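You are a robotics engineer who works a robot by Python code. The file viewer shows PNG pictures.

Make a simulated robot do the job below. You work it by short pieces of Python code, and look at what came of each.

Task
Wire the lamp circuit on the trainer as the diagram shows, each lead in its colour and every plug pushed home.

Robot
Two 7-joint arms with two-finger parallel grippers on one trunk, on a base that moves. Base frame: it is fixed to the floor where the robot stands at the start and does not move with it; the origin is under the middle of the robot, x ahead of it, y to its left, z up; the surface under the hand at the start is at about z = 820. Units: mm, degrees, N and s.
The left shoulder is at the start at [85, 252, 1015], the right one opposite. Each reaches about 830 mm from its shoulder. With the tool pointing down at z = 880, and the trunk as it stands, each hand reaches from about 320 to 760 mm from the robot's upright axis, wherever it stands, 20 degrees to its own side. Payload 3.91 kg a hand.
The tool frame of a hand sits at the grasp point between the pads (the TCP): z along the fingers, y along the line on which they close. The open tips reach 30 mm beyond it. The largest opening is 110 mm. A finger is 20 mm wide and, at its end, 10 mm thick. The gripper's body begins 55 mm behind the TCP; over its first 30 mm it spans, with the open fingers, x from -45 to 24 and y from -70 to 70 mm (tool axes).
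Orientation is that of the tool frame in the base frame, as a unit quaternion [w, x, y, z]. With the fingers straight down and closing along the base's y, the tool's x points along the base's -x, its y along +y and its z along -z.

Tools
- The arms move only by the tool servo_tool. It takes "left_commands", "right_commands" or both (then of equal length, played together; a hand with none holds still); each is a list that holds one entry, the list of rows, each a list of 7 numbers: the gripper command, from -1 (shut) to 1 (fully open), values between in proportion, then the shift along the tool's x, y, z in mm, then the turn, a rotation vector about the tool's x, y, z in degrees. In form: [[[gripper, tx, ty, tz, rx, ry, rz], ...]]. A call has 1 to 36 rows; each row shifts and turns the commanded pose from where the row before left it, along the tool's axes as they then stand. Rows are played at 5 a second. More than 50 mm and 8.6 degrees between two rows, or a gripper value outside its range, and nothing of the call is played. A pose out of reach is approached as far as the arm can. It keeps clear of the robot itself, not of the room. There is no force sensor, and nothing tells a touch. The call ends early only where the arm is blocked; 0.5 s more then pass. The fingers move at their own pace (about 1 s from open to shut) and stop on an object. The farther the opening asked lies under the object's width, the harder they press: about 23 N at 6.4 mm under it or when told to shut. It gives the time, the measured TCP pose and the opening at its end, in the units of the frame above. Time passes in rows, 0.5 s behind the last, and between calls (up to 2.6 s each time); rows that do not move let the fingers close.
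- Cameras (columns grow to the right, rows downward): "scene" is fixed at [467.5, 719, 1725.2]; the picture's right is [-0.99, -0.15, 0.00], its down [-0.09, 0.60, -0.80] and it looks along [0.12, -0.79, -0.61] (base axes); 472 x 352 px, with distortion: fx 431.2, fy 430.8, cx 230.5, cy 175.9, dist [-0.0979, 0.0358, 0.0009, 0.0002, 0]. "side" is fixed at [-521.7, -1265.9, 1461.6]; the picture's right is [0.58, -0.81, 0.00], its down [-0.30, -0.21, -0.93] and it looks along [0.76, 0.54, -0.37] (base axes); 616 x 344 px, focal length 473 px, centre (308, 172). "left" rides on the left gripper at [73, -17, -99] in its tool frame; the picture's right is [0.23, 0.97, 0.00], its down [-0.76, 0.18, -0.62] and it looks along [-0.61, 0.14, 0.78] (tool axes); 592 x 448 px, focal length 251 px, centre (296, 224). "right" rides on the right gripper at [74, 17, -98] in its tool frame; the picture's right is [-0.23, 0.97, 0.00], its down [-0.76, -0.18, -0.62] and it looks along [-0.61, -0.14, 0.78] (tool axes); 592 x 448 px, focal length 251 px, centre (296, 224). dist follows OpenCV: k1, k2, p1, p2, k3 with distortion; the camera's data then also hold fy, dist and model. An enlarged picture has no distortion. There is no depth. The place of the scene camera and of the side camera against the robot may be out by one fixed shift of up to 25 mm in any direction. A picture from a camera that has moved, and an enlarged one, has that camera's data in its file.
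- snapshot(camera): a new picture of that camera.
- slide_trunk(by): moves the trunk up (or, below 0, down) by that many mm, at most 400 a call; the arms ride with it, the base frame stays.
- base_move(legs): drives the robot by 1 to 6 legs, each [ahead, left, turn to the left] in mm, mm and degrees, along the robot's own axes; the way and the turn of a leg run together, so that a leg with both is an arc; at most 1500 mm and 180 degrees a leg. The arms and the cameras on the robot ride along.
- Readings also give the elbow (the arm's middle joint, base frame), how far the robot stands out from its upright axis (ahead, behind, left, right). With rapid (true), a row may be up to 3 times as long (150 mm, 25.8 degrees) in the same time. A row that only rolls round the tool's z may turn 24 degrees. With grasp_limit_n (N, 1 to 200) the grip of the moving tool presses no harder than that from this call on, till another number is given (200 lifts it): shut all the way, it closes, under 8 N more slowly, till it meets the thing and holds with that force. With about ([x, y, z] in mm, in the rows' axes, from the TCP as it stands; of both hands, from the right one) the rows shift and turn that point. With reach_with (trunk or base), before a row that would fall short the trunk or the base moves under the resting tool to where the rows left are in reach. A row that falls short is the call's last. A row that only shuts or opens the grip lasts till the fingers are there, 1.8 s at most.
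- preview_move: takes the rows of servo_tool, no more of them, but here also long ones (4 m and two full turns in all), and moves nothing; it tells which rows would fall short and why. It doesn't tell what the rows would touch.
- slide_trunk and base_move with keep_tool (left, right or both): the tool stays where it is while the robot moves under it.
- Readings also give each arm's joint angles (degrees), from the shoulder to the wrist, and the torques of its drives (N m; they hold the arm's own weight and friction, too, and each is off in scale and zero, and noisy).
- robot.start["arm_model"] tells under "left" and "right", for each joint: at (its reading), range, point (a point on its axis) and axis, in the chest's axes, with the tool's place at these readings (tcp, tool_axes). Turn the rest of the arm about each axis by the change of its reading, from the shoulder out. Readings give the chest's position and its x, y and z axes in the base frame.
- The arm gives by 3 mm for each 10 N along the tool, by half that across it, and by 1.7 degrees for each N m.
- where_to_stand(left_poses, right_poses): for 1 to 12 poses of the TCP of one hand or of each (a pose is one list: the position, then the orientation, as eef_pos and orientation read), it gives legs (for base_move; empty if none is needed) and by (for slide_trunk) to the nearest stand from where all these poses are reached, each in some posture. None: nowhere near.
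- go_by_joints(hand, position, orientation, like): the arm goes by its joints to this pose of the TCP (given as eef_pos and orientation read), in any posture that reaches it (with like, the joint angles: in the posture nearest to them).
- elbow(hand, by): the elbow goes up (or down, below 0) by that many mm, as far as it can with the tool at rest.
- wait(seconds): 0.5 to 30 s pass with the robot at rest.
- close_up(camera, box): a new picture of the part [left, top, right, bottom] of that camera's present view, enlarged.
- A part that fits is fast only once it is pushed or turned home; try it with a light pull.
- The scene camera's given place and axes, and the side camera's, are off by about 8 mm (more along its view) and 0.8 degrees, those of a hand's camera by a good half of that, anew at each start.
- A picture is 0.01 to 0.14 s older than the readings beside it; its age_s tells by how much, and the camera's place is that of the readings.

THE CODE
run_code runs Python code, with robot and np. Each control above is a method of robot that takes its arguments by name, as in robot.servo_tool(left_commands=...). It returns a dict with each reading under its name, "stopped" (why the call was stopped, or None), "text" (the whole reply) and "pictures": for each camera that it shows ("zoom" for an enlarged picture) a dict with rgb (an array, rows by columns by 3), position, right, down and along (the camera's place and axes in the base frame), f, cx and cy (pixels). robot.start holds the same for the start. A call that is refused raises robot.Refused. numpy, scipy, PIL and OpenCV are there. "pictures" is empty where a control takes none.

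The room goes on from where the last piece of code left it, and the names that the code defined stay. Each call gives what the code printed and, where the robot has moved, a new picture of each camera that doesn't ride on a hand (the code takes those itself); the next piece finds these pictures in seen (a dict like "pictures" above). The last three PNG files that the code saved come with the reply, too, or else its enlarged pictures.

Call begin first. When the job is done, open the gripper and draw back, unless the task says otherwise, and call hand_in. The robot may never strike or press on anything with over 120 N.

Request:
begin()

```text
The code runs in /workdir/runs/start0.
time: 0.0
left_eef_pos: [432.2, -8.6, 1203.7]
left_orientation: [0.0, 0.0, 1.0, 0.0]
left_gripper_width: 110.1
left_joint angles: [168.2, 3.1, -82.5, 63.3, 127.5, -115.2, 71.9]
left_joint torques: [14.25, 4.38, 3.92, -3.43, -0.04, 0.0, -0.01]
left_elbow: [324.8, 238.5, 1249.8]
right_eef_pos: [358.6, -464.0, 1123.3]
right_orientation: [-0.001, 0.0, 1.0, 0.0]
right_gripper_width: 110.0
right_joint angles: [43.3, 118.5, 21.2, 100.2, 125.7, -111.0, 20.3]
right_joint torques: [6.2, 12.19, 6.4, -3.12, 0.01, -0.01, -0.02]
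right_elbow: [85.9, -539.4, 1185.6]
trunk travel left (down, up): [-275.0, 239.0]
robot x, y, heading: [3.6, -0.5, -0.0]
stands out: [478.0, 319.0, 314.0, 615.0]
chest position: [67.7, 0.5, 1027.3]
chest axes: [[0.82, 0.0, -0.5723], [0.0, 1.0, 0.0], [0.5723, 0.0, 0.82]]
at 0 s; pictures: scene, side
```

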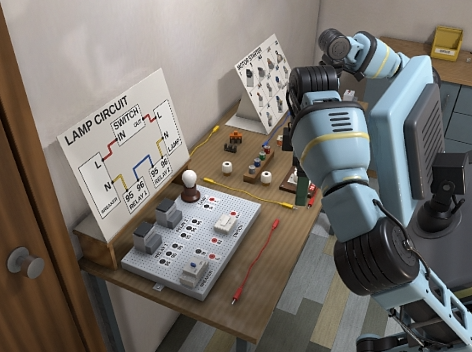

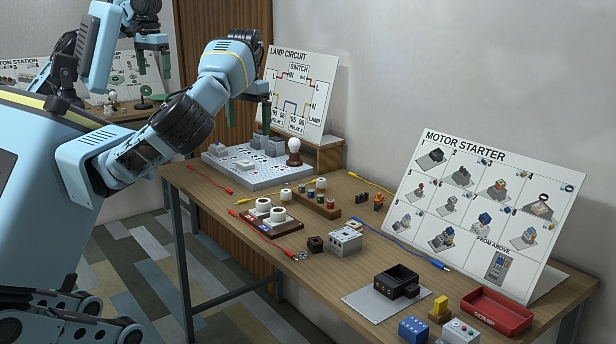

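```python
from PIL import Image
import json
print(robot.start.keys())
print(robot.start['arm_model'])
def save(p,name,scale=1):
    im=Image.fromarray(np.asarray(p['rgb']).astype(np.uint8))
    if scale!=1: im=im.resize((int(im.width*scale),int(im.height*scale)),Image.LANCZOS)
    im.save(name)
r=robot.close_up(camera='scene',box=[50,60,200,240]); print(r['text']); save(r['pictures']['zoom'],'a.png')
print({k:(v if k!='rgb' else v.shape) for k,v in r['pictures']['zoom'].items()})
r=robot.snapshot(camera='left'); save(r['pictures']['left'],'b.png',2)
r=robot.snapshot(camera='right'); save(r['pictures']['right'],'c.png',2)
```

```text
dict_keys(['stopped', 'text', 'time', 'left_eef_pos', 'left_orientation', 'left_gripper_width', 'left_joint angles', 'left_joint torques', 'left_elbow', 'right_eef_pos', 'right_orientation', 'right_gripper_width', 'right_joint angles', 'right_joint torques', 'right_elbow', 'trunk travel left (down, up)', 'robot x, y, heading', 'stands out', 'chest position', 'chest axes', 'pictures', 'arm_model'])
{'left': {'at': [168.15, 3.08, -82.46, 63.34, 127.54, -115.17, 71.92], 'range': [[-66.0, 170.0], [-23.0, 147.0], [-147.0, 147.0], [2.0, 144.0], [-164.0, 164.0], [-115.0, 115.0], [-172.0, 172.0]], 'point': [[20.0, 182.0, 0.0], [20.0, 252.0, 0.0], [40.5, 257.4, 97.6], [84.7, 240.2, 327.6], [90.5, 170.4, 402.8], [87.8, -9.4, 509.2], [119.3, -9.4, 464.1]], 'axis': [[0.0, -1.0, 0.0], [-0.9787, 0.0, 0.2053], [-0.205, -0.0537, -0.9773], [0.9717, -0.131, -0.1966], [0.013, 0.8605, -0.5092], [-0.7791, -0.3105, -0.5446], [-0.5728, -0.0005, 0.8197]], 'slides': [False, False, False, False, False, False, False], 'tcp': [196.6, -9.3, 353.4], 'tool_axes': [[-0.8197, -0.0002, -0.5728], [-0.0004, 1.0, 0.0002], [0.5728, 0.0005, -0.8197]]}, 'right': {'at': [43.32, 118.54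, 21.15, 100.18, 125.68, -111.03, 20.35], 'range': [[-66.0, 170.0], [-23.0, 147.0], [-147.0, 147.0], [2.0, 144.0], [-164.0, 164.0], [-115.0, 115.0], [-172.0, 172.0]], 'point': [[20.0, -182.0, 0.0], [20.0, -252.0, 0.0], [-12.7, -339.7, 34.7], [-75.3, -539.2, 141.8], [-32.2, -532.3, 234.9], [74.7, -464.4, 401.0], [106.2, -464.4, 355.9]], 'axis': [[0.0, -1.0, 0.0], [-0.7275, 0.0, -0.6861], [-0.3278, -0.8785, 0.3476], [-0.8246, 0.4456, 0.3485], [0.5117, 0.3249, 0.7954], [0.2851, -0.9375, 0.1996], [0.5729, -0.0003, -0.8196]], 'slides': [False, False, False, False, False, False, False], 'tcp': [183.5, -464.4, 245.3], 'tool_axes': [[-0.8196, -0.0003, -0.5729], [-0.0001, 1.0, -0.0004], [0.5729, -0.0003, -0.8196]]}}
1.90 times; it has an f, cx and cy of its own
{'position': array([ 467.5,  719. , 1725.2]), 'right': array([-0.989 , -0.1479,  0.    ]), 'down': array([-0.0896,  0.5994, -0.7955]), 'along': array([ 0.1176, -0.7867, -0.606 ]), 'f': 821.1, 'cx': 441.0, 'cy': 226.3, 'age_s': 0.051, 'rgb': (351, 472, 3)}
at 0 s; pictures: a.png, b.png, c.png
```

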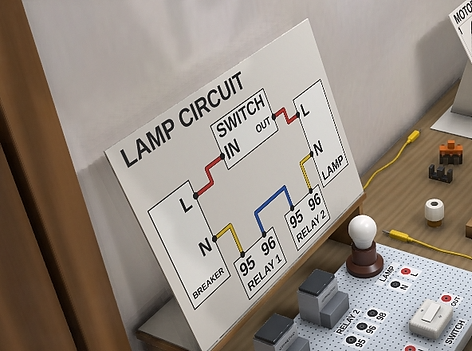

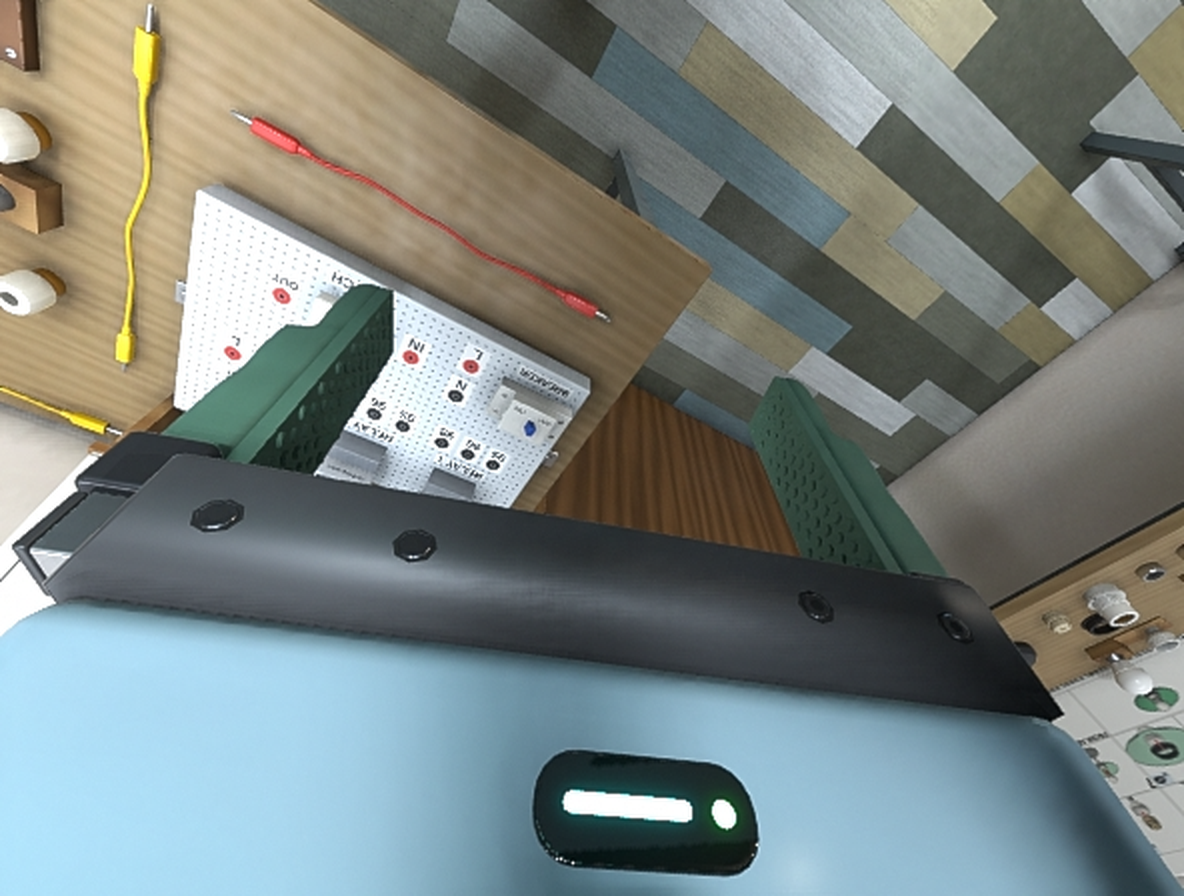

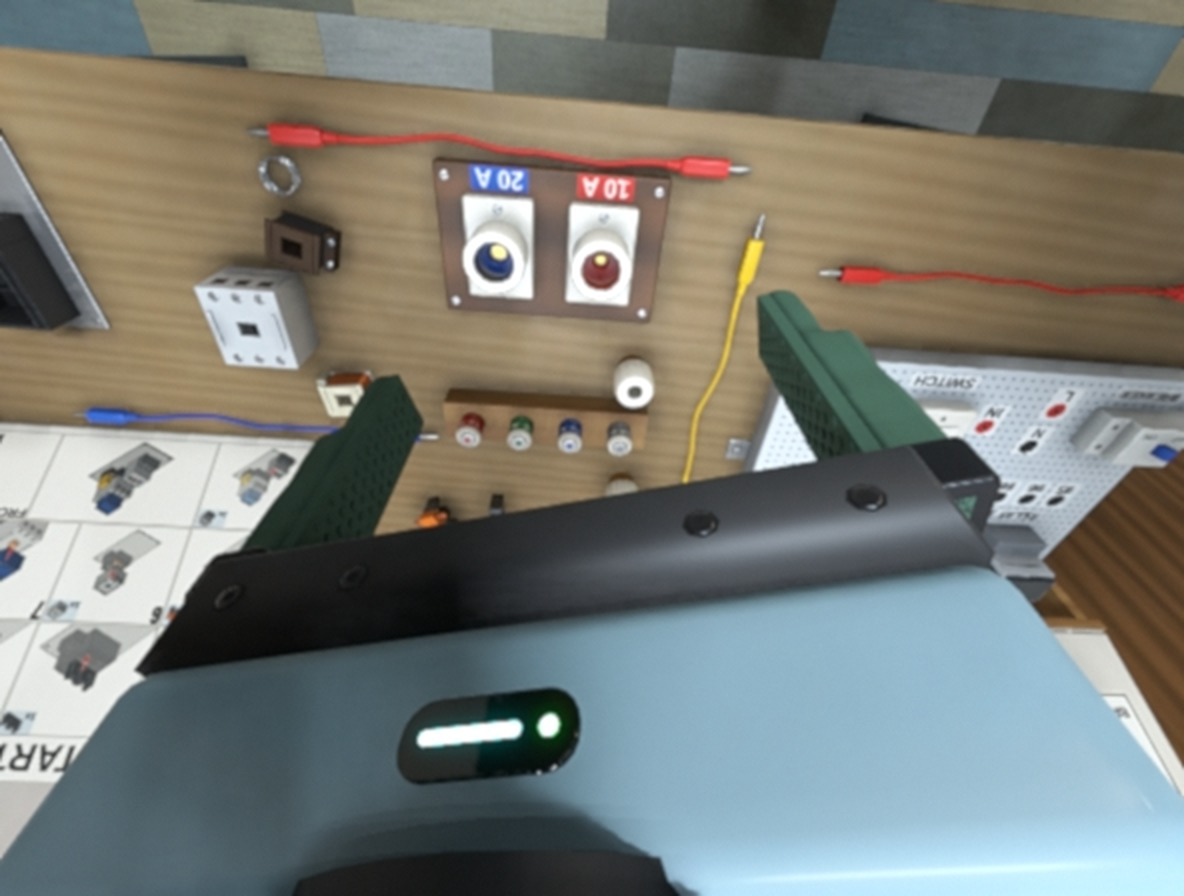

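```python
r=robot.close_up(camera='scene',box=[85,100,185,220]); print(r['text']); save(r['pictures']['zoom'],'a.png',2)
r=robot.close_up(camera='scene',box=[115,175,275,305]); print(r['text']); save(r['pictures']['zoom'],'b.png',2)
r=robot.close_up(camera='side',box=[180,110,460,290]); print(r['text']); save(r['pictures']['zoom'],'c.png',2)
```

```text
2.88 times; it has an f, cx and cy of its own
2.66 times; it has an f, cx and cy of its own
1.91 times; it has an f, cx and cy of its own
at 0 s; pictures: a.png, b.png, c.png
```

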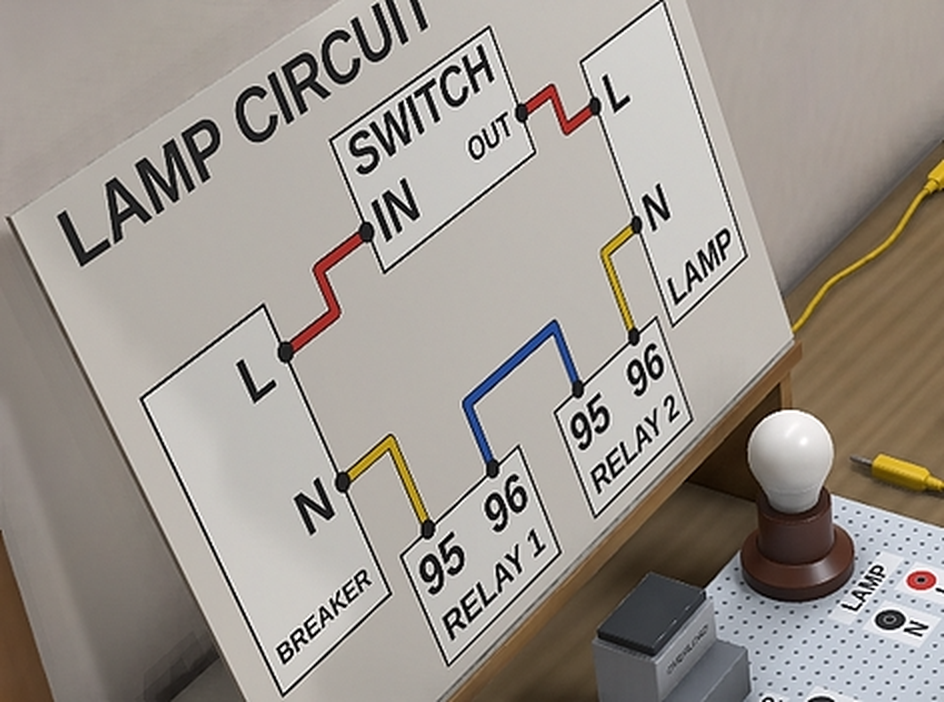

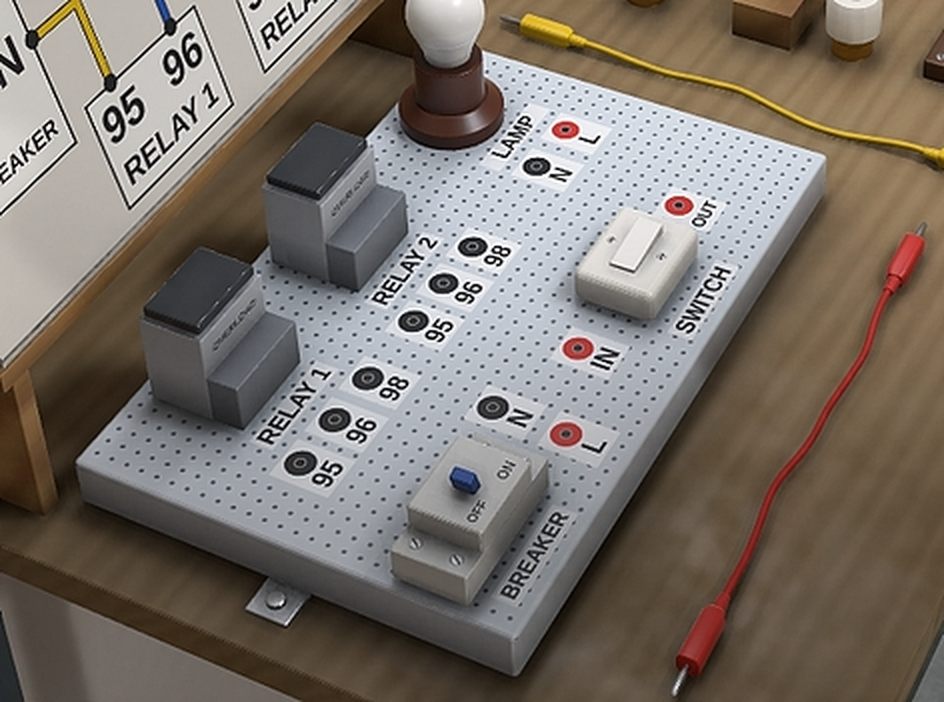

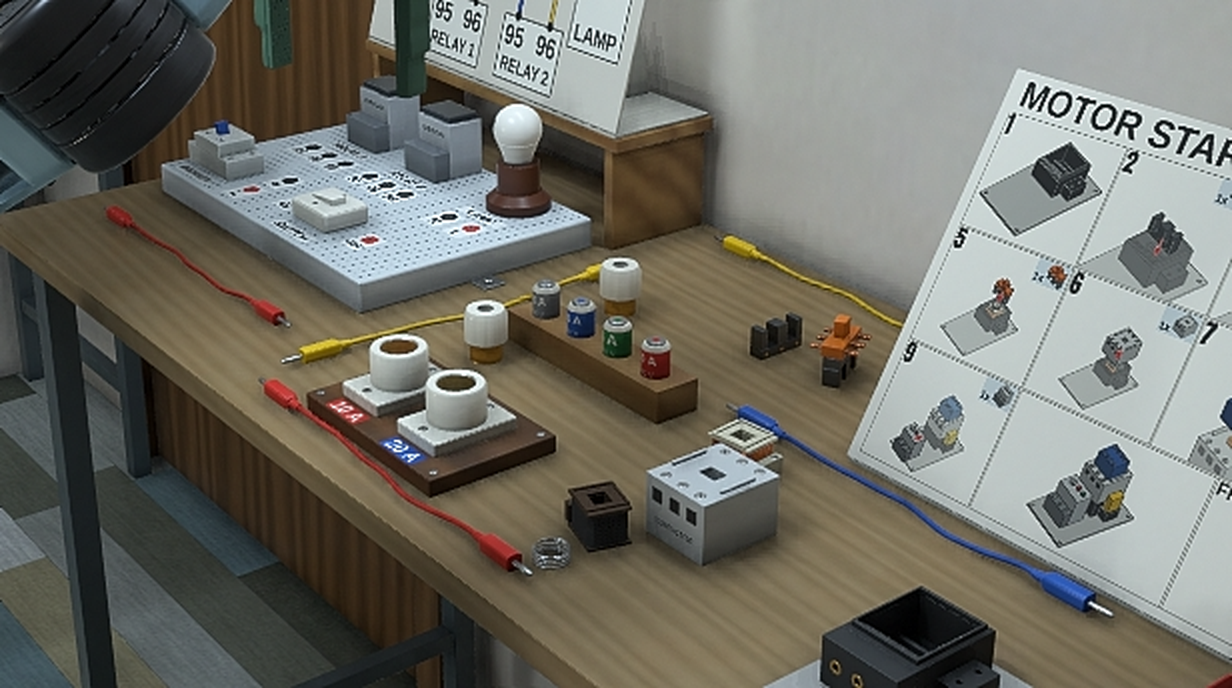

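```python
import cv2
from scipy.spatial.transform import Rotation as Rot
np.set_printoptions(precision=2,suppress=True,linewidth=150)
def camR(p): return np.array([p['right'],p['down'],p['along']],float)
def proj(p,X):
    X=np.atleast_2d(np.asarray(X,float)); c=(X-np.asarray(p['position']))@camR(p).T
    x=c[:,0]/c[:,2]; y=c[:,1]/c[:,2]
    if p.get('dist') is not None:
        k1,k2,p1,p2,k3=p['dist']; r2=x*x+y*y; f=1+k1*r2+k2*r2**2+k3*r2**3
        x,y=x*f+2*p1*x*y+p2*(r2+2*x*x), y*f+p1*(r2+2*y*y)+2*p2*x*y
    return np.stack([p['cx']+p['f']*x,p['cy']+p.get('fy',p['f'])*y],1), c[:,2]
def ray(p,u,v):
    x=(u-p['cx'])/p['f']; y=(v-p['cy'])/p.get('fy',p['f'])
    if p.get('dist') is not None:
        x,y=cv2.undistortPoints(np.array([[[x,y]]],float),np.eye(3),np.array(p['dist']))[0,0]
    d=camR(p).T@np.array([x,y,1.]); return np.asarray(p['position'],float), d/np.linalg.norm(d)
def onz(p,u,v,z):
    o,d=ray(p,u,v); return o+d*(z-o[2])/d[2]
def tri(obs):
    A=np.zeros((3,3));b=np.zeros(3);rs=[]
    for p,u,v in obs:
        o,d=ray(p,u,v); M=np.eye(3)-np.outer(d,d); A+=M;b+=M@o; rs.append((o,d))
    X=np.linalg.solve(A,b)
    return X,[float(np.linalg.norm(np.cross(X-o,d))) for o,d in rs]
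def ortho(p,x0,x1,y0,y1,z,s=1.0,grid=50):
    # image: up = +x, left = +y
    H=int((x1-x0)*s);W=int((y1-y0)*s)
    xs=x1-(np.arange(H)+.5)/s; ys=y1-(np.arange(W)+.5)/s
    X,Y=np.meshgrid(xs,ys,indexing='ij')
    uv,d=proj(p,np.stack([X.ravel(),Y.ravel(),np.full(X.size,z)],1))
    uv[d<=0]=-100
    im=cv2.remap(np.asarray(p['rgb']).astype(np.uint8),uv[:,0].reshape(H,W).astype(np.float32),uv[:,1].reshape(H,W).astype(np.float32),cv2.INTER_CUBIC)
    if grid:
        ov=im.copy()
        for x in np.arange(np.ceil(x0/grid)*grid,x1,grid):
            r=int((x1-x)*s); cv2.line(ov,(0,r),(W,r),(0,255,255),1); cv2.putText(im,str(int(x)),(2,r-2),0,0.4,(0,255,0),1);cv2.putText(ov,str(int(x)),(2,r-2),0,0.4,(0,255,0),1)
        for y in np.arange(np.ceil(y0/grid)*grid,y1,grid):
            c=int((y1-y)*s); cv2.line(ov,(c,0),(c,H),(0,255,255),1); cv2.putText(im,str(int(y)),(c+2,12),0,0.4,(0,255,0),1);cv2.putText(ov,str(int(y)),(c+2,12),0,0.4,(0,255,0),1)
        im=cv2.addWeighted(ov,0.3,im,0.7,0)
    return im
def sv(im,name): Image.fromarray(im).save(name)
ps=robot.snapshot(camera='scene')['pictures']['scene']; pd=robot.snapshot(camera='side')['pictures']['side']
pl=robot.snapshot(camera='left')['pictures']['left']; pr=robot.snapshot(camera='right')['pictures']['right']
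print({k:v for k,v in ps.items() if k!='rgb'})
print({k:v for k,v in pl.items() if k!='rgb'})
sv(ortho(ps,100,1000,-1100,200,820,1.0),'a.png')
sv(ortho(pd,100,1000,-1100,200,820,1.0),'b.png')
sv(ortho(pr,100,1000,-1100,200,820,1.0),'c.png')
```

```text
{'position': array([ 467.5,  719. , 1725.2]), 'right': array([-0.99, -0.15,  0.  ]), 'down': array([-0.09,  0.6 , -0.8 ]), 'along': array([ 0.12, -0.79, -0.61]), 'f': 431.2, 'cx': 230.5, 'cy': 175.9, 'fy': 430.8, 'dist': array([-0.1 ,  0.04,  0.  ,  0.  ,  0.  ]), 'model': 'radial', 'age_s': 0.051}
{'position': array([ 358.6,  -26.9, 1302.3]), 'right': array([-0.23,  0.97,  0.  ]), 'down': array([0.76, 0.18, 0.62]), 'along': array([ 0.61,  0.14, -0.78]), 'f': 250.8, 'cx': 296.0, 'cy': 224.0, 'age_s': 0.033}
at 0 s; pictures: a.png, b.png, c.png
```

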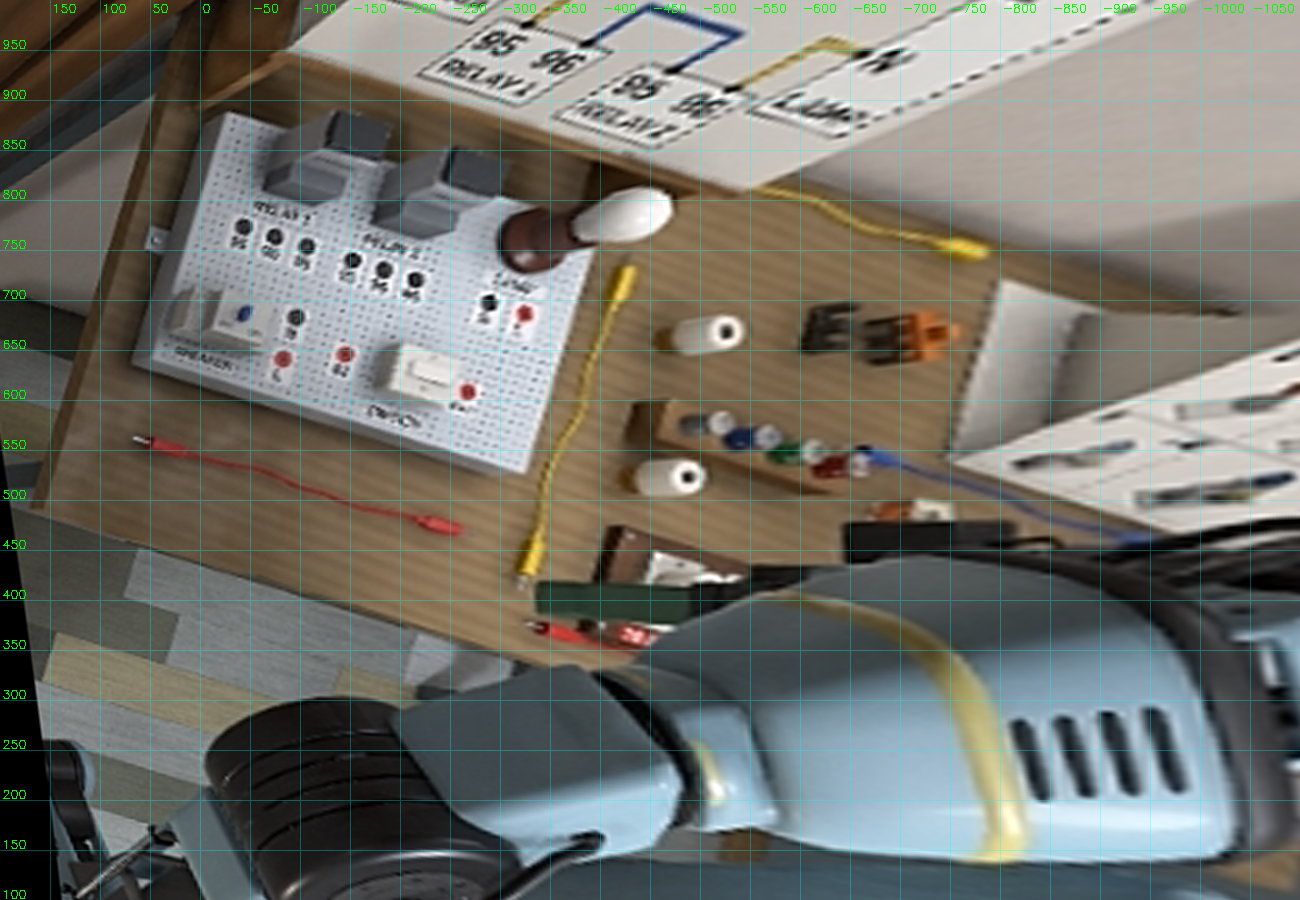

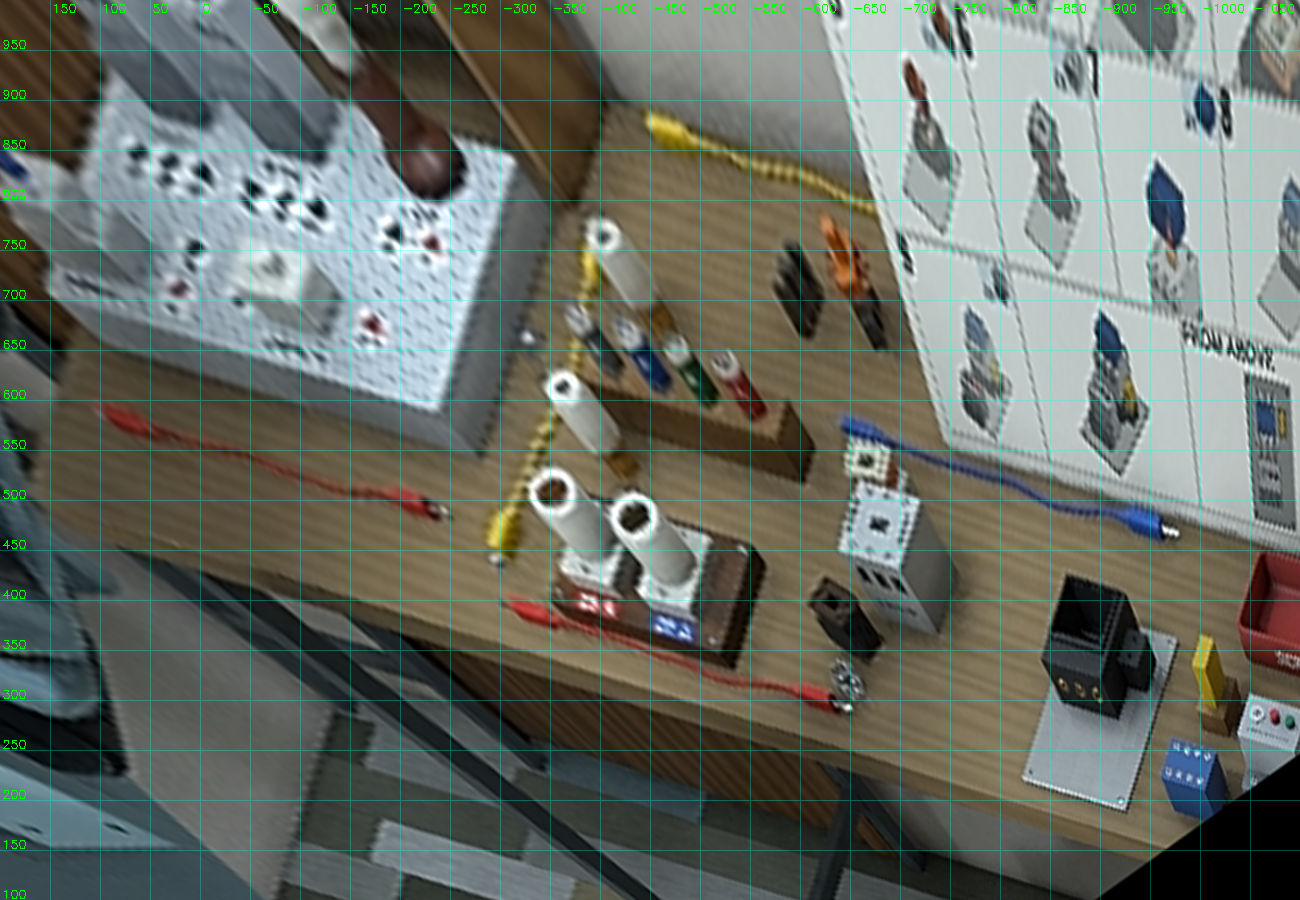

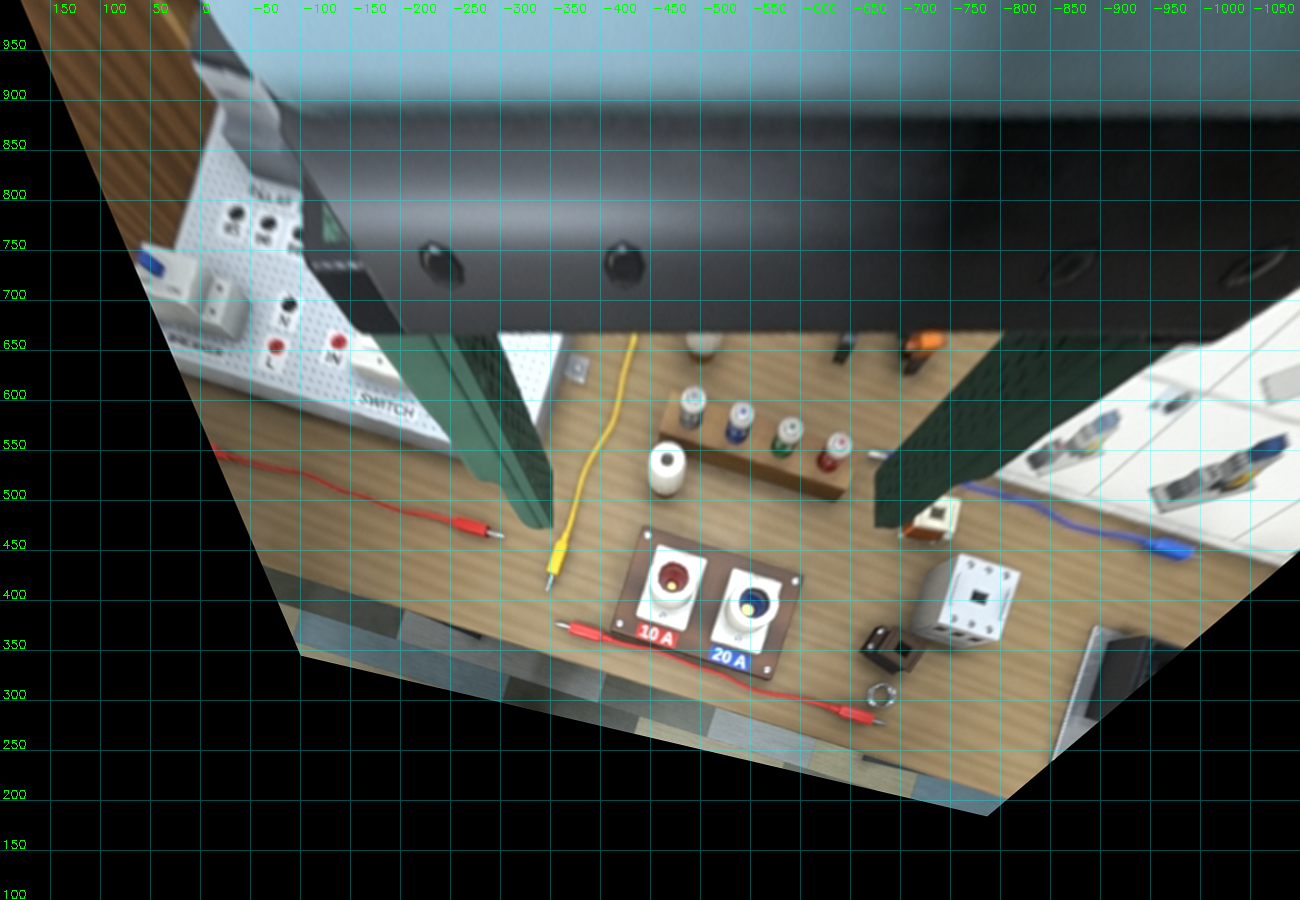

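```python
S={'r':robot.start}
def upd(r):
    if 'left_eef_pos' in r: S['r']=r
    return r
def q2R(q): return Rot.from_quat([q[1],q[2],q[3],q[0]]).as_matrix()
def R2q(R): x,y,z,w=Rot.from_matrix(R).as_quat(); return [float(w),float(x),float(y),float(z)]
def pose(h,r=None):
    r=r or S['r']; return np.array(r[h+'_eef_pos'],float),q2R(r[h+'_orientation'])
def unit(v): v=np.asarray(v,float); return v/np.linalg.norm(v)
def Rzx(z,x):
    z=unit(z); x=np.asarray(x,float); x=unit(x-z*(x@z)); return np.stack([x,np.cross(z,x),z],1)
def Rtilt(az,tilt,flip=False):
    # fingers point down, leaning toward heading az by tilt; camera (+x) behind/underneath unless flip
    a=np.array([np.cos(np.radians(az)),np.sin(np.radians(az)),0]); t=np.radians(tilt)
    z=a*np.sin(t)+np.array([0,0,-1.])*np.cos(t); x=-a*np.cos(t)+np.array([0,0,-1.])*np.sin(t)
    return Rzx(z,-x if flip else x)
G={'left':1.0,'right':1.0}
def mkrows(p0,R0,p1,R1,g,step=30,ang=7,n=None):
    rv=Rot.from_matrix(R0.T@R1).as_rotvec(); d=np.asarray(p1,float)-p0
    if n is None: n=max(1,int(np.ceil(max(np.linalg.norm(d)/step,np.degrees(np.linalg.norm(rv))/ang))))
    rows=[];R=R0.copy();dR=Rot.from_rotvec(rv/n).as_matrix()
    for i in range(n):
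        rows.append([float(g)]+[float(v) for v in R.T@d/n]+[float(v) for v in np.degrees(rv/n)]); R=R@dR
    return rows
def prev(h,p1,R1,p0=None):
    p,R=pose(h); rows=mkrows(p,R,p1,R1,G[h],45,8)
    r=robot.preview_move(**{h+'_commands':[rows[:36]]}); return r['text']
r=upd(robot.wait(seconds=0.5)); print(r['text']); print(r['left_eef_pos'],r['left_orientation'])
r=robot.snapshot(camera='left'); print(r.keys()); print(r['text']); print([repr(float(x)) for x in r['pictures']['left']['along']],r['pictures']['left']['position'])
print(prev('left',[600,-100,1000],Rtilt(-16,0)))
print(prev('left',[600,-100,1000],Rtilt(-45,20)))
print(prev('right',[600,-300,1000],Rtilt(0,20)))
```

```text
time: 0.5
left_eef_pos: [432.2, -8.6, 1203.7]
left_orientation: [0.0, 0.0, 1.0, 0.0]
left_gripper_width: 110.1
left_joint angles: [168.2, 3.1, -82.5, 63.3, 127.5, -115.2, 71.9]
left_joint torques: [14.69, 4.08, 4.19, -2.83, 0.05, 0.05, -0.04]
left_elbow: [324.8, 238.5, 1249.8]
right_eef_pos: [358.6, -464.0, 1123.3]
right_orientation: [0.0, 0.0, 1.0, 0.0]
right_gripper_width: 110.0
right_joint angles: [43.3, 118.5, 21.2, 100.2, 125.7, -111.0, 20.4]
right_joint torques: [6.2, 12.29, 6.4, -3.08, 0.0, -0.03, -0.05]
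right_elbow: [85.9, -539.4, 1185.6]
trunk travel left (down, up): [-275.0, 239.0]
robot x, y, heading: [3.6, -0.5, -0.0]
stands out: [478.0, 319.0, 314.0, 615.0]
chest position: [67.7, 0.5, 1027.3]
chest axes: [[0.82, 0.0, -0.5723], [0.0, 1.0, 0.0], [0.5723, 0.0, 0.82]]
[432.2, -8.6, 1203.7] [0.0, 0.0, 1.0, 0.0]
dict_keys(['stopped', 'text', 'taken', 'pictures'])
taken
['0.6071', '0.1413', '-0.782'] [ 358.5  -26.9 1302.3]
left hand would fall short: row 5, 6, 7 (row 5: the arm would meet the robot's body; short by 6.0 mm and 0.0 degrees; no clear posture reaches the last pose from here; it does with the base 100.0 mm ahead and 0.0 to the left; it does with the tool turned by [-8.0, -29.0, 0.0] degrees about the base axes; with reach_with the robot looks for a place from which the rows are in reach)
every row is in reach
every row is in reach
at 1 s; pictures: scene, side
```

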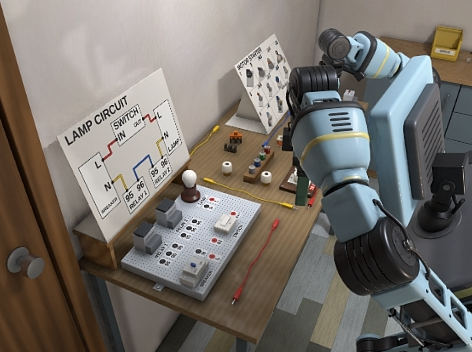

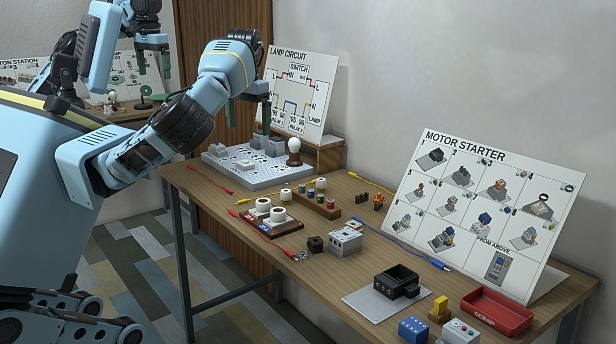

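```python
AM=robot.start['arm_model']
def chest(r=None):
    r=r or S['r']; return np.array(r['chest position'],float),np.array(r['chest axes'],float).T
def fk(h,q,ch=None):
    m=AM[h]; cp,cR=ch or chest()
    R=np.eye(3);t=np.zeros(3);pts=[];axs=[]
    for i in range(7):
        a=unit(m['axis'][i]);p=np.array(m['point'][i]); pts.append(cp+cR@(R@p+t)); axs.append(cR@R@a)
        Ri=Rot.from_rotvec(a*np.radians(q[i]-m['at'][i])).as_matrix()
        t=R@(p-Ri@p)+t; R=R@Ri
    return cp+cR@(R@np.array(m['tcp'])+t), cR@R@np.array(m['tool_axes']).T, np.array(pts),np.array(axs)
def ik(h,p,R,q0,ch=None,it=150):
    rg=np.array(AM[h]['range']); q=np.array(q0,float); mid=rg.mean(1); hw=(rg[:,1]-rg[:,0])/2
    for k in range(it):
        pp,RR,pts,axs=fk(h,q,ch)
        e=np.r_[(p-pp)/300,Rot.from_matrix(R@RR.T).as_rotvec()]
        J=np.vstack([np.cross(axs,pp-pts).T/300,axs.T])
        Ji=J.T@np.linalg.inv(J@J.T+1e-3*np.eye(6))
        dq=Ji@e
        if k<it-15: dq+=(np.eye(7)-Ji@J)@(-0.15*((q-mid)/hw)**3)
        m=np.abs(dq).max(); dq*=min(1,0.3/max(m,1e-9))
        q=np.clip(q+np.degrees(dq),rg[:,0]+1,rg[:,1]-1)
    pp,RR,pts,axs=fk(h,q,ch)
    return q,np.linalg.norm(p-pp),np.degrees(np.linalg.norm(Rot.from_matrix(R@RR.T).as_rotvec())),pts
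def st():
    r=S['r']
    for h in('left','right'):
        p,R=pose(h); print(h,p,'z',R[:,2],'x',R[:,0],'w',r[h+'_gripper_width'],'q',np.round(r[h+'_joint angles']).astype(int),'elb',r[h+'_elbow'])
    print('base',r['robot x, y, heading'],'chest',r['chest position'],'t',r['time'])
def play(**kw):
    r=upd(robot.servo_tool(**kw))
    if r['stopped']: print('STOPPED:',r['stopped'])
    return r
def mv(h,p1=None,R1=None,g=None,step=30,ang=7,fix=0,**kw):
    p,R=pose(h); p1=p if p1 is None else np.asarray(p1,float); R1=R if R1 is None else R1
    if g is not None: G[h]=g
    rows=mkrows(p,R,p1,R1,G[h],step,ang)
    for i in range(0,len(rows),36):
        r=play(**{h+'_commands':[rows[i:i+36]]},**kw)
        if r['stopped']: break
    p,R=pose(h); e=p1-p; ea=np.degrees(Rot.from_matrix(R1@R.T).as_rotvec())
    if np.linalg.norm(e)>2.5 or np.linalg.norm(ea)>1.2: print('OFF',h,e,ea, r['text'].split('\n')[0])
    return r
def snap(c): 
    p=robot.snapshot(camera=c)['pictures'][c]; p['poses']={h:pose(h) for h in('left','right')}; p['cam']=c; return p
def zoom(c,box): 
    p=robot.close_up(camera=c,box=[int(round(b)) for b in box])['pictures']['zoom']; p['poses']={h:pose(h) for h in('left','right')}; p['cam']=c; return p
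for h in('left','right'):
    p,R,pts,_=fk(h,S['r'][h+'_joint angles']); print(p,pts)
r=mv('left',[560,-60,1040],Rtilt(-40,10)); print(r['text']); st()
p=snap('left'); save(p,'a.png',2)
```

```text
[ 431.4    -8.43 1204.9 ] [[  84.1   182.5  1015.85]
 [  84.1   252.5  1015.85]
 [ 156.71  257.93 1084.22]
 [ 324.45  240.81 1247.66]
 [ 372.29  171.08 1306.05]
 [ 431.12   -8.62 1394.93]
 [ 431.21   -8.6  1339.92]]
[ 358.66 -463.67 1123.36] [[  84.1  -181.5  1015.85]
 [  84.1  -251.5  1015.85]
 [  77.17 -339.23 1062.96]
 [  87.18 -538.81 1186.49]
 [ 175.79 -531.86 1238.19]
 [ 358.43 -463.85 1313.3 ]
 [ 358.49 -463.8  1258.29]]
time: 2.7
left_eef_pos: [560.2, -62.2, 1039.7]
left_orientation: [0.082, 0.339, 0.937, -0.031]
left_gripper_width: 110.1
left_joint angles: [148.8, -0.3, -87.2, 62.9, 106.0, -93.7, 25.6]
left_joint torques: [18.81, 3.14, 6.14, -1.42, -0.04, 0.24, -0.05]
left_elbow: [386.8, 220.5, 1149.0]
right_eef_pos: [358.3, -464.1, 1123.6]
right_orientation: [0.0, 0.0, 1.0, 0.0]
right_gripper_width: 110.0
right_joint angles: [43.4, 118.8, 21.4, 99.8, 125.9, -111.3, 20.2]
right_joint torques: [5.97, 11.78, 6.3, -2.91, 0.0, 0.04, -0.03]
right_elbow: [89.8, -537.9, 1182.4]
left joints allow a turn about the tool's z of: [190.0, -150.0]
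trunk travel left (down, up): [-275.0, 239.0]
robot x, y, heading: [3.6, -0.5, -0.0]
stands out: [614.0, 319.0, 307.0, 614.0]
chest position: [68.7, -0.2, 1023.2]
chest axes: [[0.8188, 0.0, -0.574], [0.0, 1.0, 0.0], [0.574, 0.0, 0.8188]]
left [ 560.2  -62.2 1039.7] z [ 0.13 -0.11 -0.98] x [-0.76  0.63 -0.17] w 110.1 q [149   0 -87  63 106 -94  26] elb [386.8, 220.5, 1149.0]
right [ 358.3 -464.1 1123.6] z [ 0.  0. -1.] x [-1.  0.  0.] w 110.0 q [  43  119   21  100  126 -111   20] elb [89.8, -537.9, 1182.4]
base [3.6, -0.5, -0.0] chest [68.7, -0.2, 1023.2] t 2.7
at 3 s; pictures: scene, side, a.png
```

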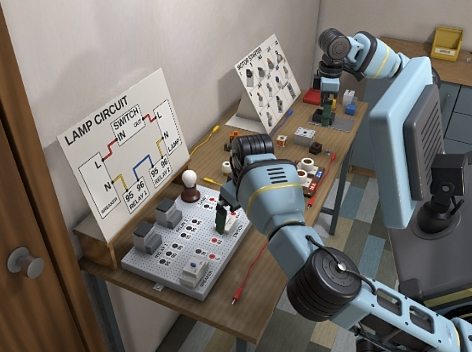

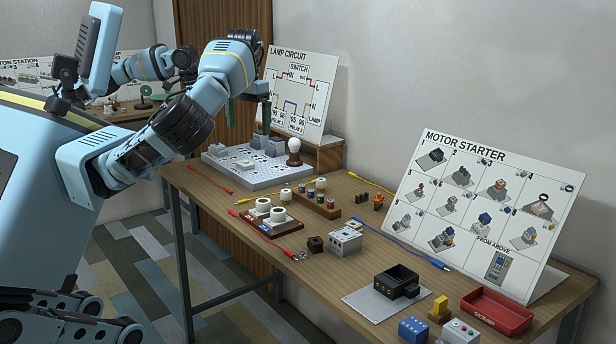

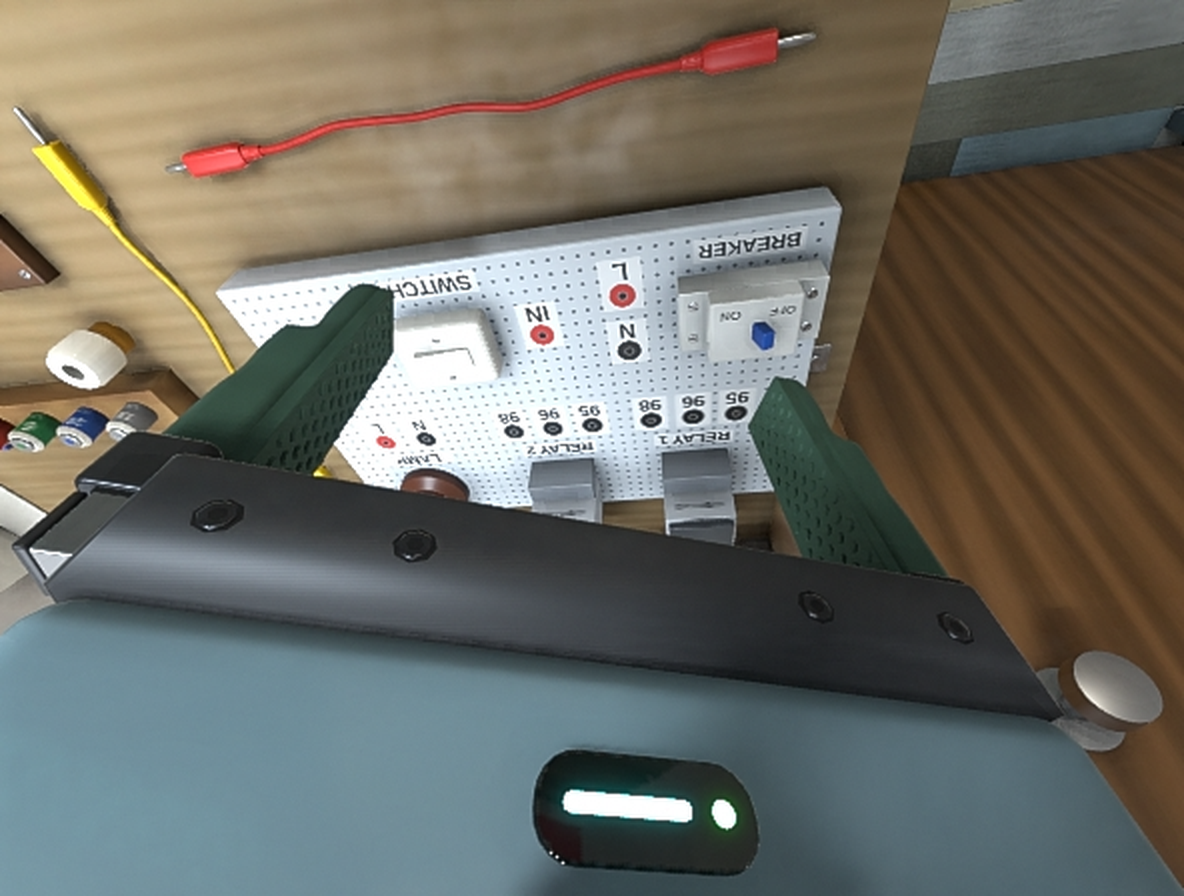

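```python
z=zoom('left',[320,0,420,70]); save(z,'a.png',2)
z=zoom('left',[250,120,350,195]); save(z,'b.png',2)
z=zoom('side',[190,20,310,150]); save(z,'c.png',2)
```

```text
at 3 s; pictures: a.png, b.png, c.png
```

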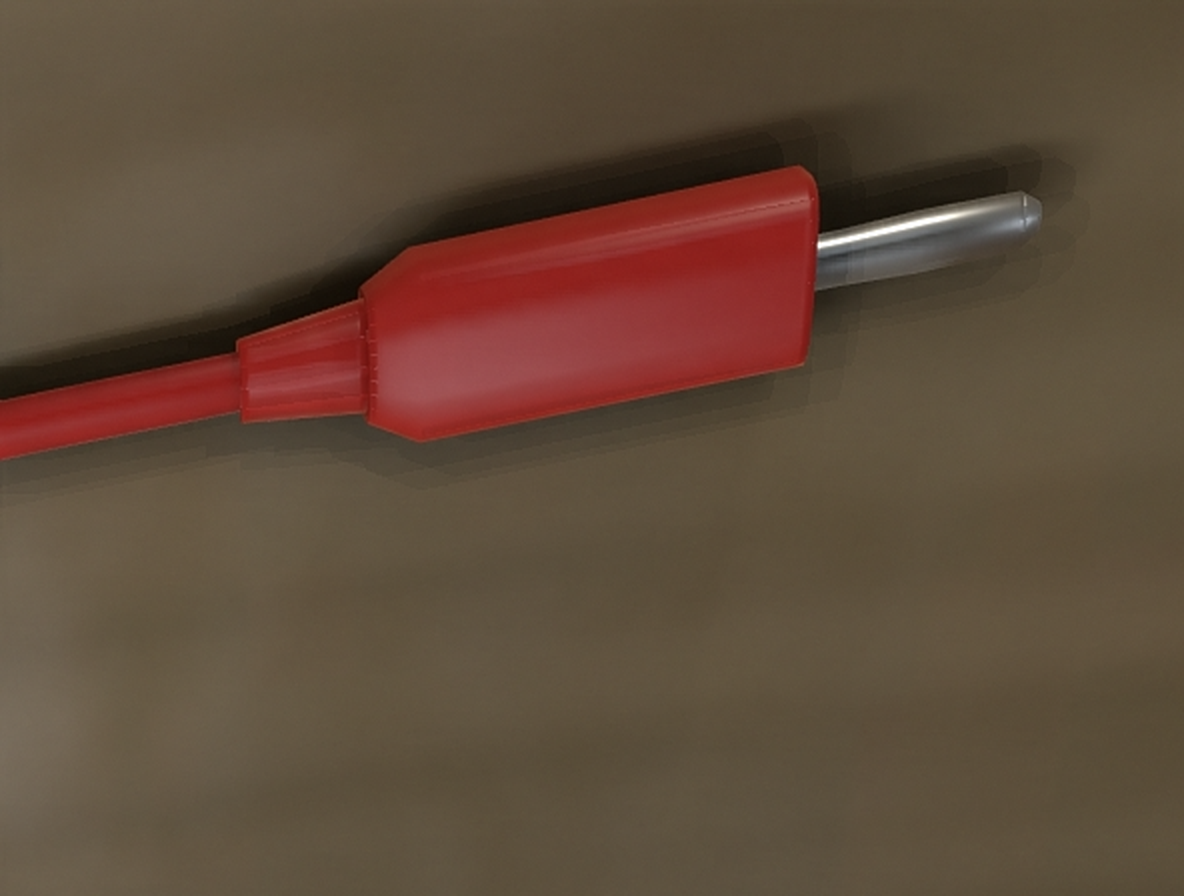

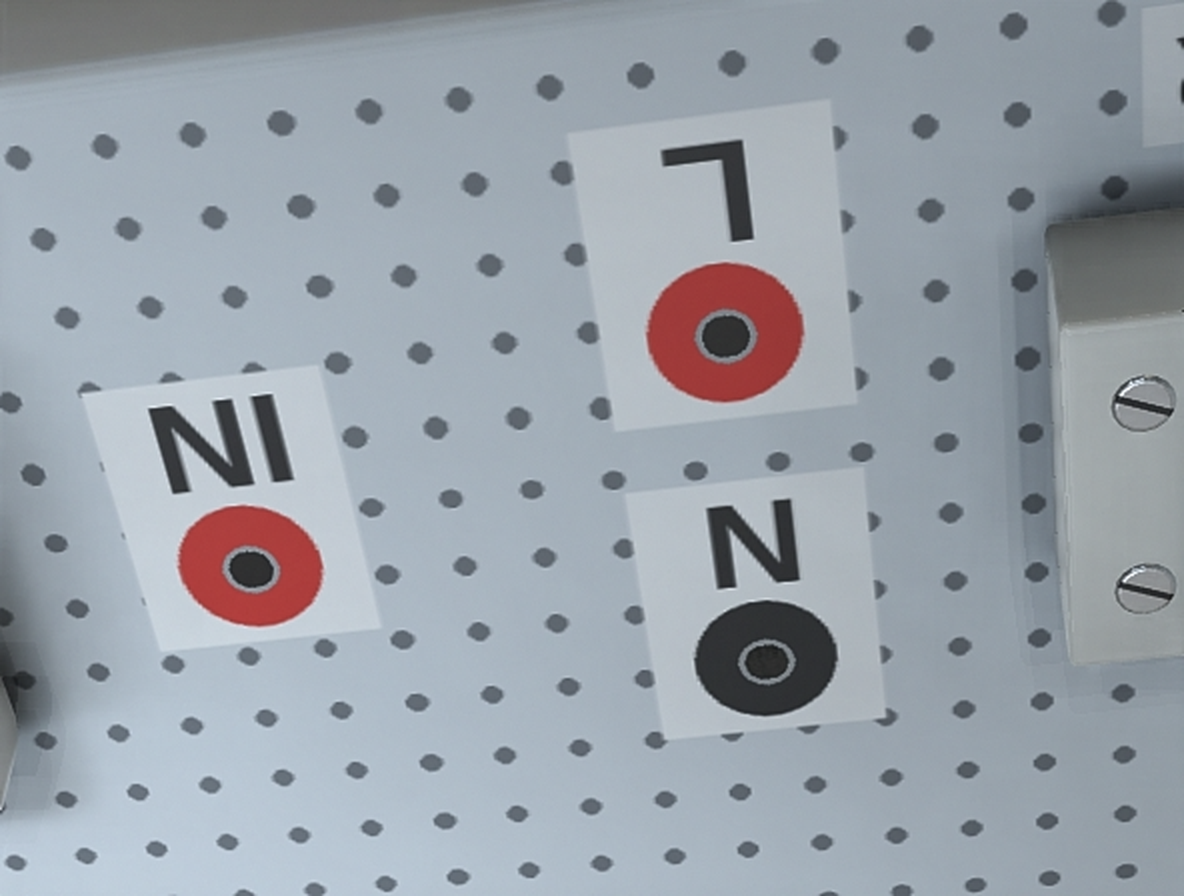

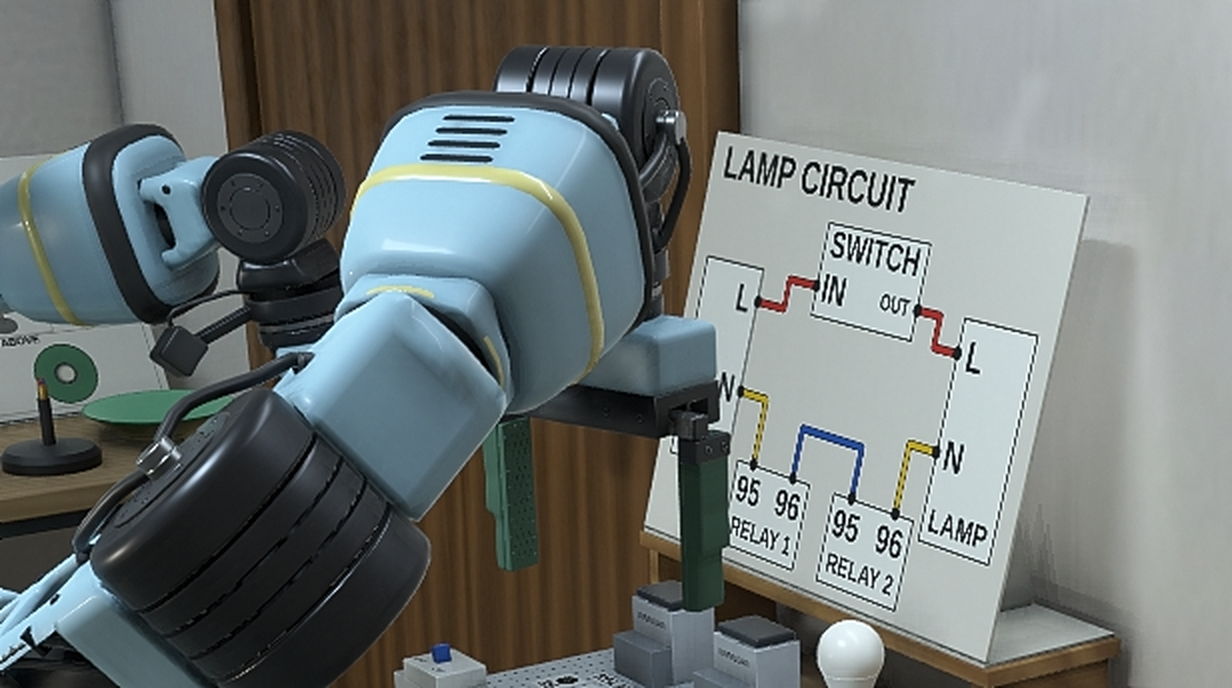

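```python
names=['BL','BN','IN','OUT','LL','LN','R1_95','R1_96','R1_98','R2_95','R2_96','R2_98']
v0={'BL':(471,366),'BN':(456,395),'IN':(411,357),'OUT':(282,296),'LL':(233,353),'R1_95':(493,465),'R1_96':(468,454),'R1_98':(442,443),'R2_95':(402,425),'R2_96':(374,413)}
v1={'BL':(622,295),'BN':(629,350),'IN':(542,334),'LL':(386,442),'LN':(426,439),'R1_95':(736,412),'R1_96':(693,416),'R1_98':(651,420),'R2_95':(592,425),'R2_96':(552,428),'R2_98':(513,431)}
for n in names:
    if n in v0 and n in v1: print(n,tri([(pl,v0[n][0]/2,v0[n][1]/2),(p,v1[n][0]/2,v1[n][1]/2)]))
ZB=848
SK={n:(onz(p,v1[n][0]/2,v1[n][1]/2,ZB) if n in v1 else onz(pl,v0[n][0]/2,v0[n][1]/2,ZB)) for n in names}
print(SK)
print({k:v for k,v in z.items() if k!='rgb'})
z=zoom('left',[250,120,350,195]);print({k:v for k,v in z.items() if k!='rgb'})
print({k:v for k,v in p.items() if k!='rgb'})
```

```text
BL (array([653.95, -94.18, 814.8 ]), [0.7519002919497221, 0.7519002919497695])
BN (array([ 696.93, -108.2 ,  815.27]), [0.5659759514999282, 0.5659759514997916])
IN (array([ 651.2 , -155.75,  825.73]), [0.3785847053638597, 0.37858470536391775])
LL (array([ 680.92, -330.72,  838.44]), [0.3981916043970949, 0.3981916043973632])
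R1_95 (array([790.25, -54.  , 818.84]), [1.7595666532769343, 1.7595666532768912])
R1_96 (array([777.46, -86.57, 821.09]), [1.384565249940308, 1.3845652499401613])
R1_98 (array([ 763.69, -118.39,  824.97]), [1.0339997493358886, 1.0339997493359931])
R2_95 (array([ 746.17, -164.99,  826.73]), [1.4067441373815552, 1.406744137381568])
R2_96 (array([ 731.53, -194.73,  831.58]), [0.8943411545229079, 0.8943411545227119])
{'BL': array([634.71, -85.43, 848.  ]), 'BN': array([674.69, -98.46, 848.  ]), 'IN': array([ 638.13, -145.13,  848.  ]), 'OUT': array([ 599.99, -267.51,  848.  ]), 'LL': array([ 674.71, -320.39,  848.  ]), 'LN': array([ 686.05, -286.76,  848.  ]), 'R1_95': array([761.91, -49.05, 848.  ]), 'R1_96': array([752.46, -79.57, 848.  ]), 'R1_98': array([ 743.08, -110.19,  848.  ]), 'R2_95': array([ 728.87, -154.25,  848.  ]), 'R2_96': array([ 718.56, -184.77,  848.  ]), 'R2_98': array([ 708.37, -215.24,  848.  ])}
{'position': array([ -521.7, -1265.9,  1461.6]), 'right': array([ 0.58, -0.81,  0.  ]), 'down': array([-0.3 , -0.21, -0.93]), 'along': array([ 0.76,  0.54, -0.37]), 'f': 1250.5, 'cx': 461.5, 'cy': 402.2, 'age_s': 0.048, 'poses': {'left': (array([ 560.2,  -62.2, 1039.7]), array([[-0.76,  0.64,  0.13],
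       [ 0.63,  0.77, -0.11],
       [-0.17, -0.  , -0.98]])), 'right': (array([ 358.3, -464.1, 1123.6]), array([[-1.,  0.,  0.],
       [ 0.,  1.,  0.],
       [ 0.,  0., -1.]]))}, 'cam': 'side'}
{'position': array([ 481.6,  -15.8, 1123.7]), 'right': array([ 0.45,  0.89, -0.04]), 'down': array([ 0.6 , -0.28,  0.75]), 'along': array([ 0.65, -0.36, -0.66]), 'f': 1484.5, 'cx': 272.3, 'cy': 617.7, 'age_s': 0.033, 'poses': {'left': (array([ 560.2,  -62.2, 1039.7]), array([[-0.76,  0.64,  0.13],
       [ 0.63,  0.77, -0.11],
       [-0.17, -0.  , -0.98]])), 'right': (array([ 358.3, -464.1, 1123.6]), array([[-1.,  0.,  0.],
       [ 0.,  1.,  0.],
       [ 0.,  0., -1.]]))}, 'cam': 'left'}
{'position': array([ 481.6,  -15.8, 1123.7]), 'right': array([ 0.45,  0.89, -0.04]), 'down': array([ 0.6 , -0.28,  0.75]), 'along': array([ 0.65, -0.36, -0.66]), 'f': 250.8, 'cx': 296.0, 'cy': 224.0, 'age_s': 0.033, 'poses': {'left': (array([ 560.2,  -62.2, 1039.7]), array([[-0.76,  0.64,  0.13],
       [ 0.63,  0.77, -0.11],
       [-0.17, -0.  , -0.98]])), 'right': (array([ 358.3, -464.1, 1123.6]), array([[-1.,  0.,  0.],
       [ 0.,  1.,  0.],
       [ 0.,  0., -1.]]))}, 'cam': 'left'}
at 3 s; pictures: 024_zoom.png
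```

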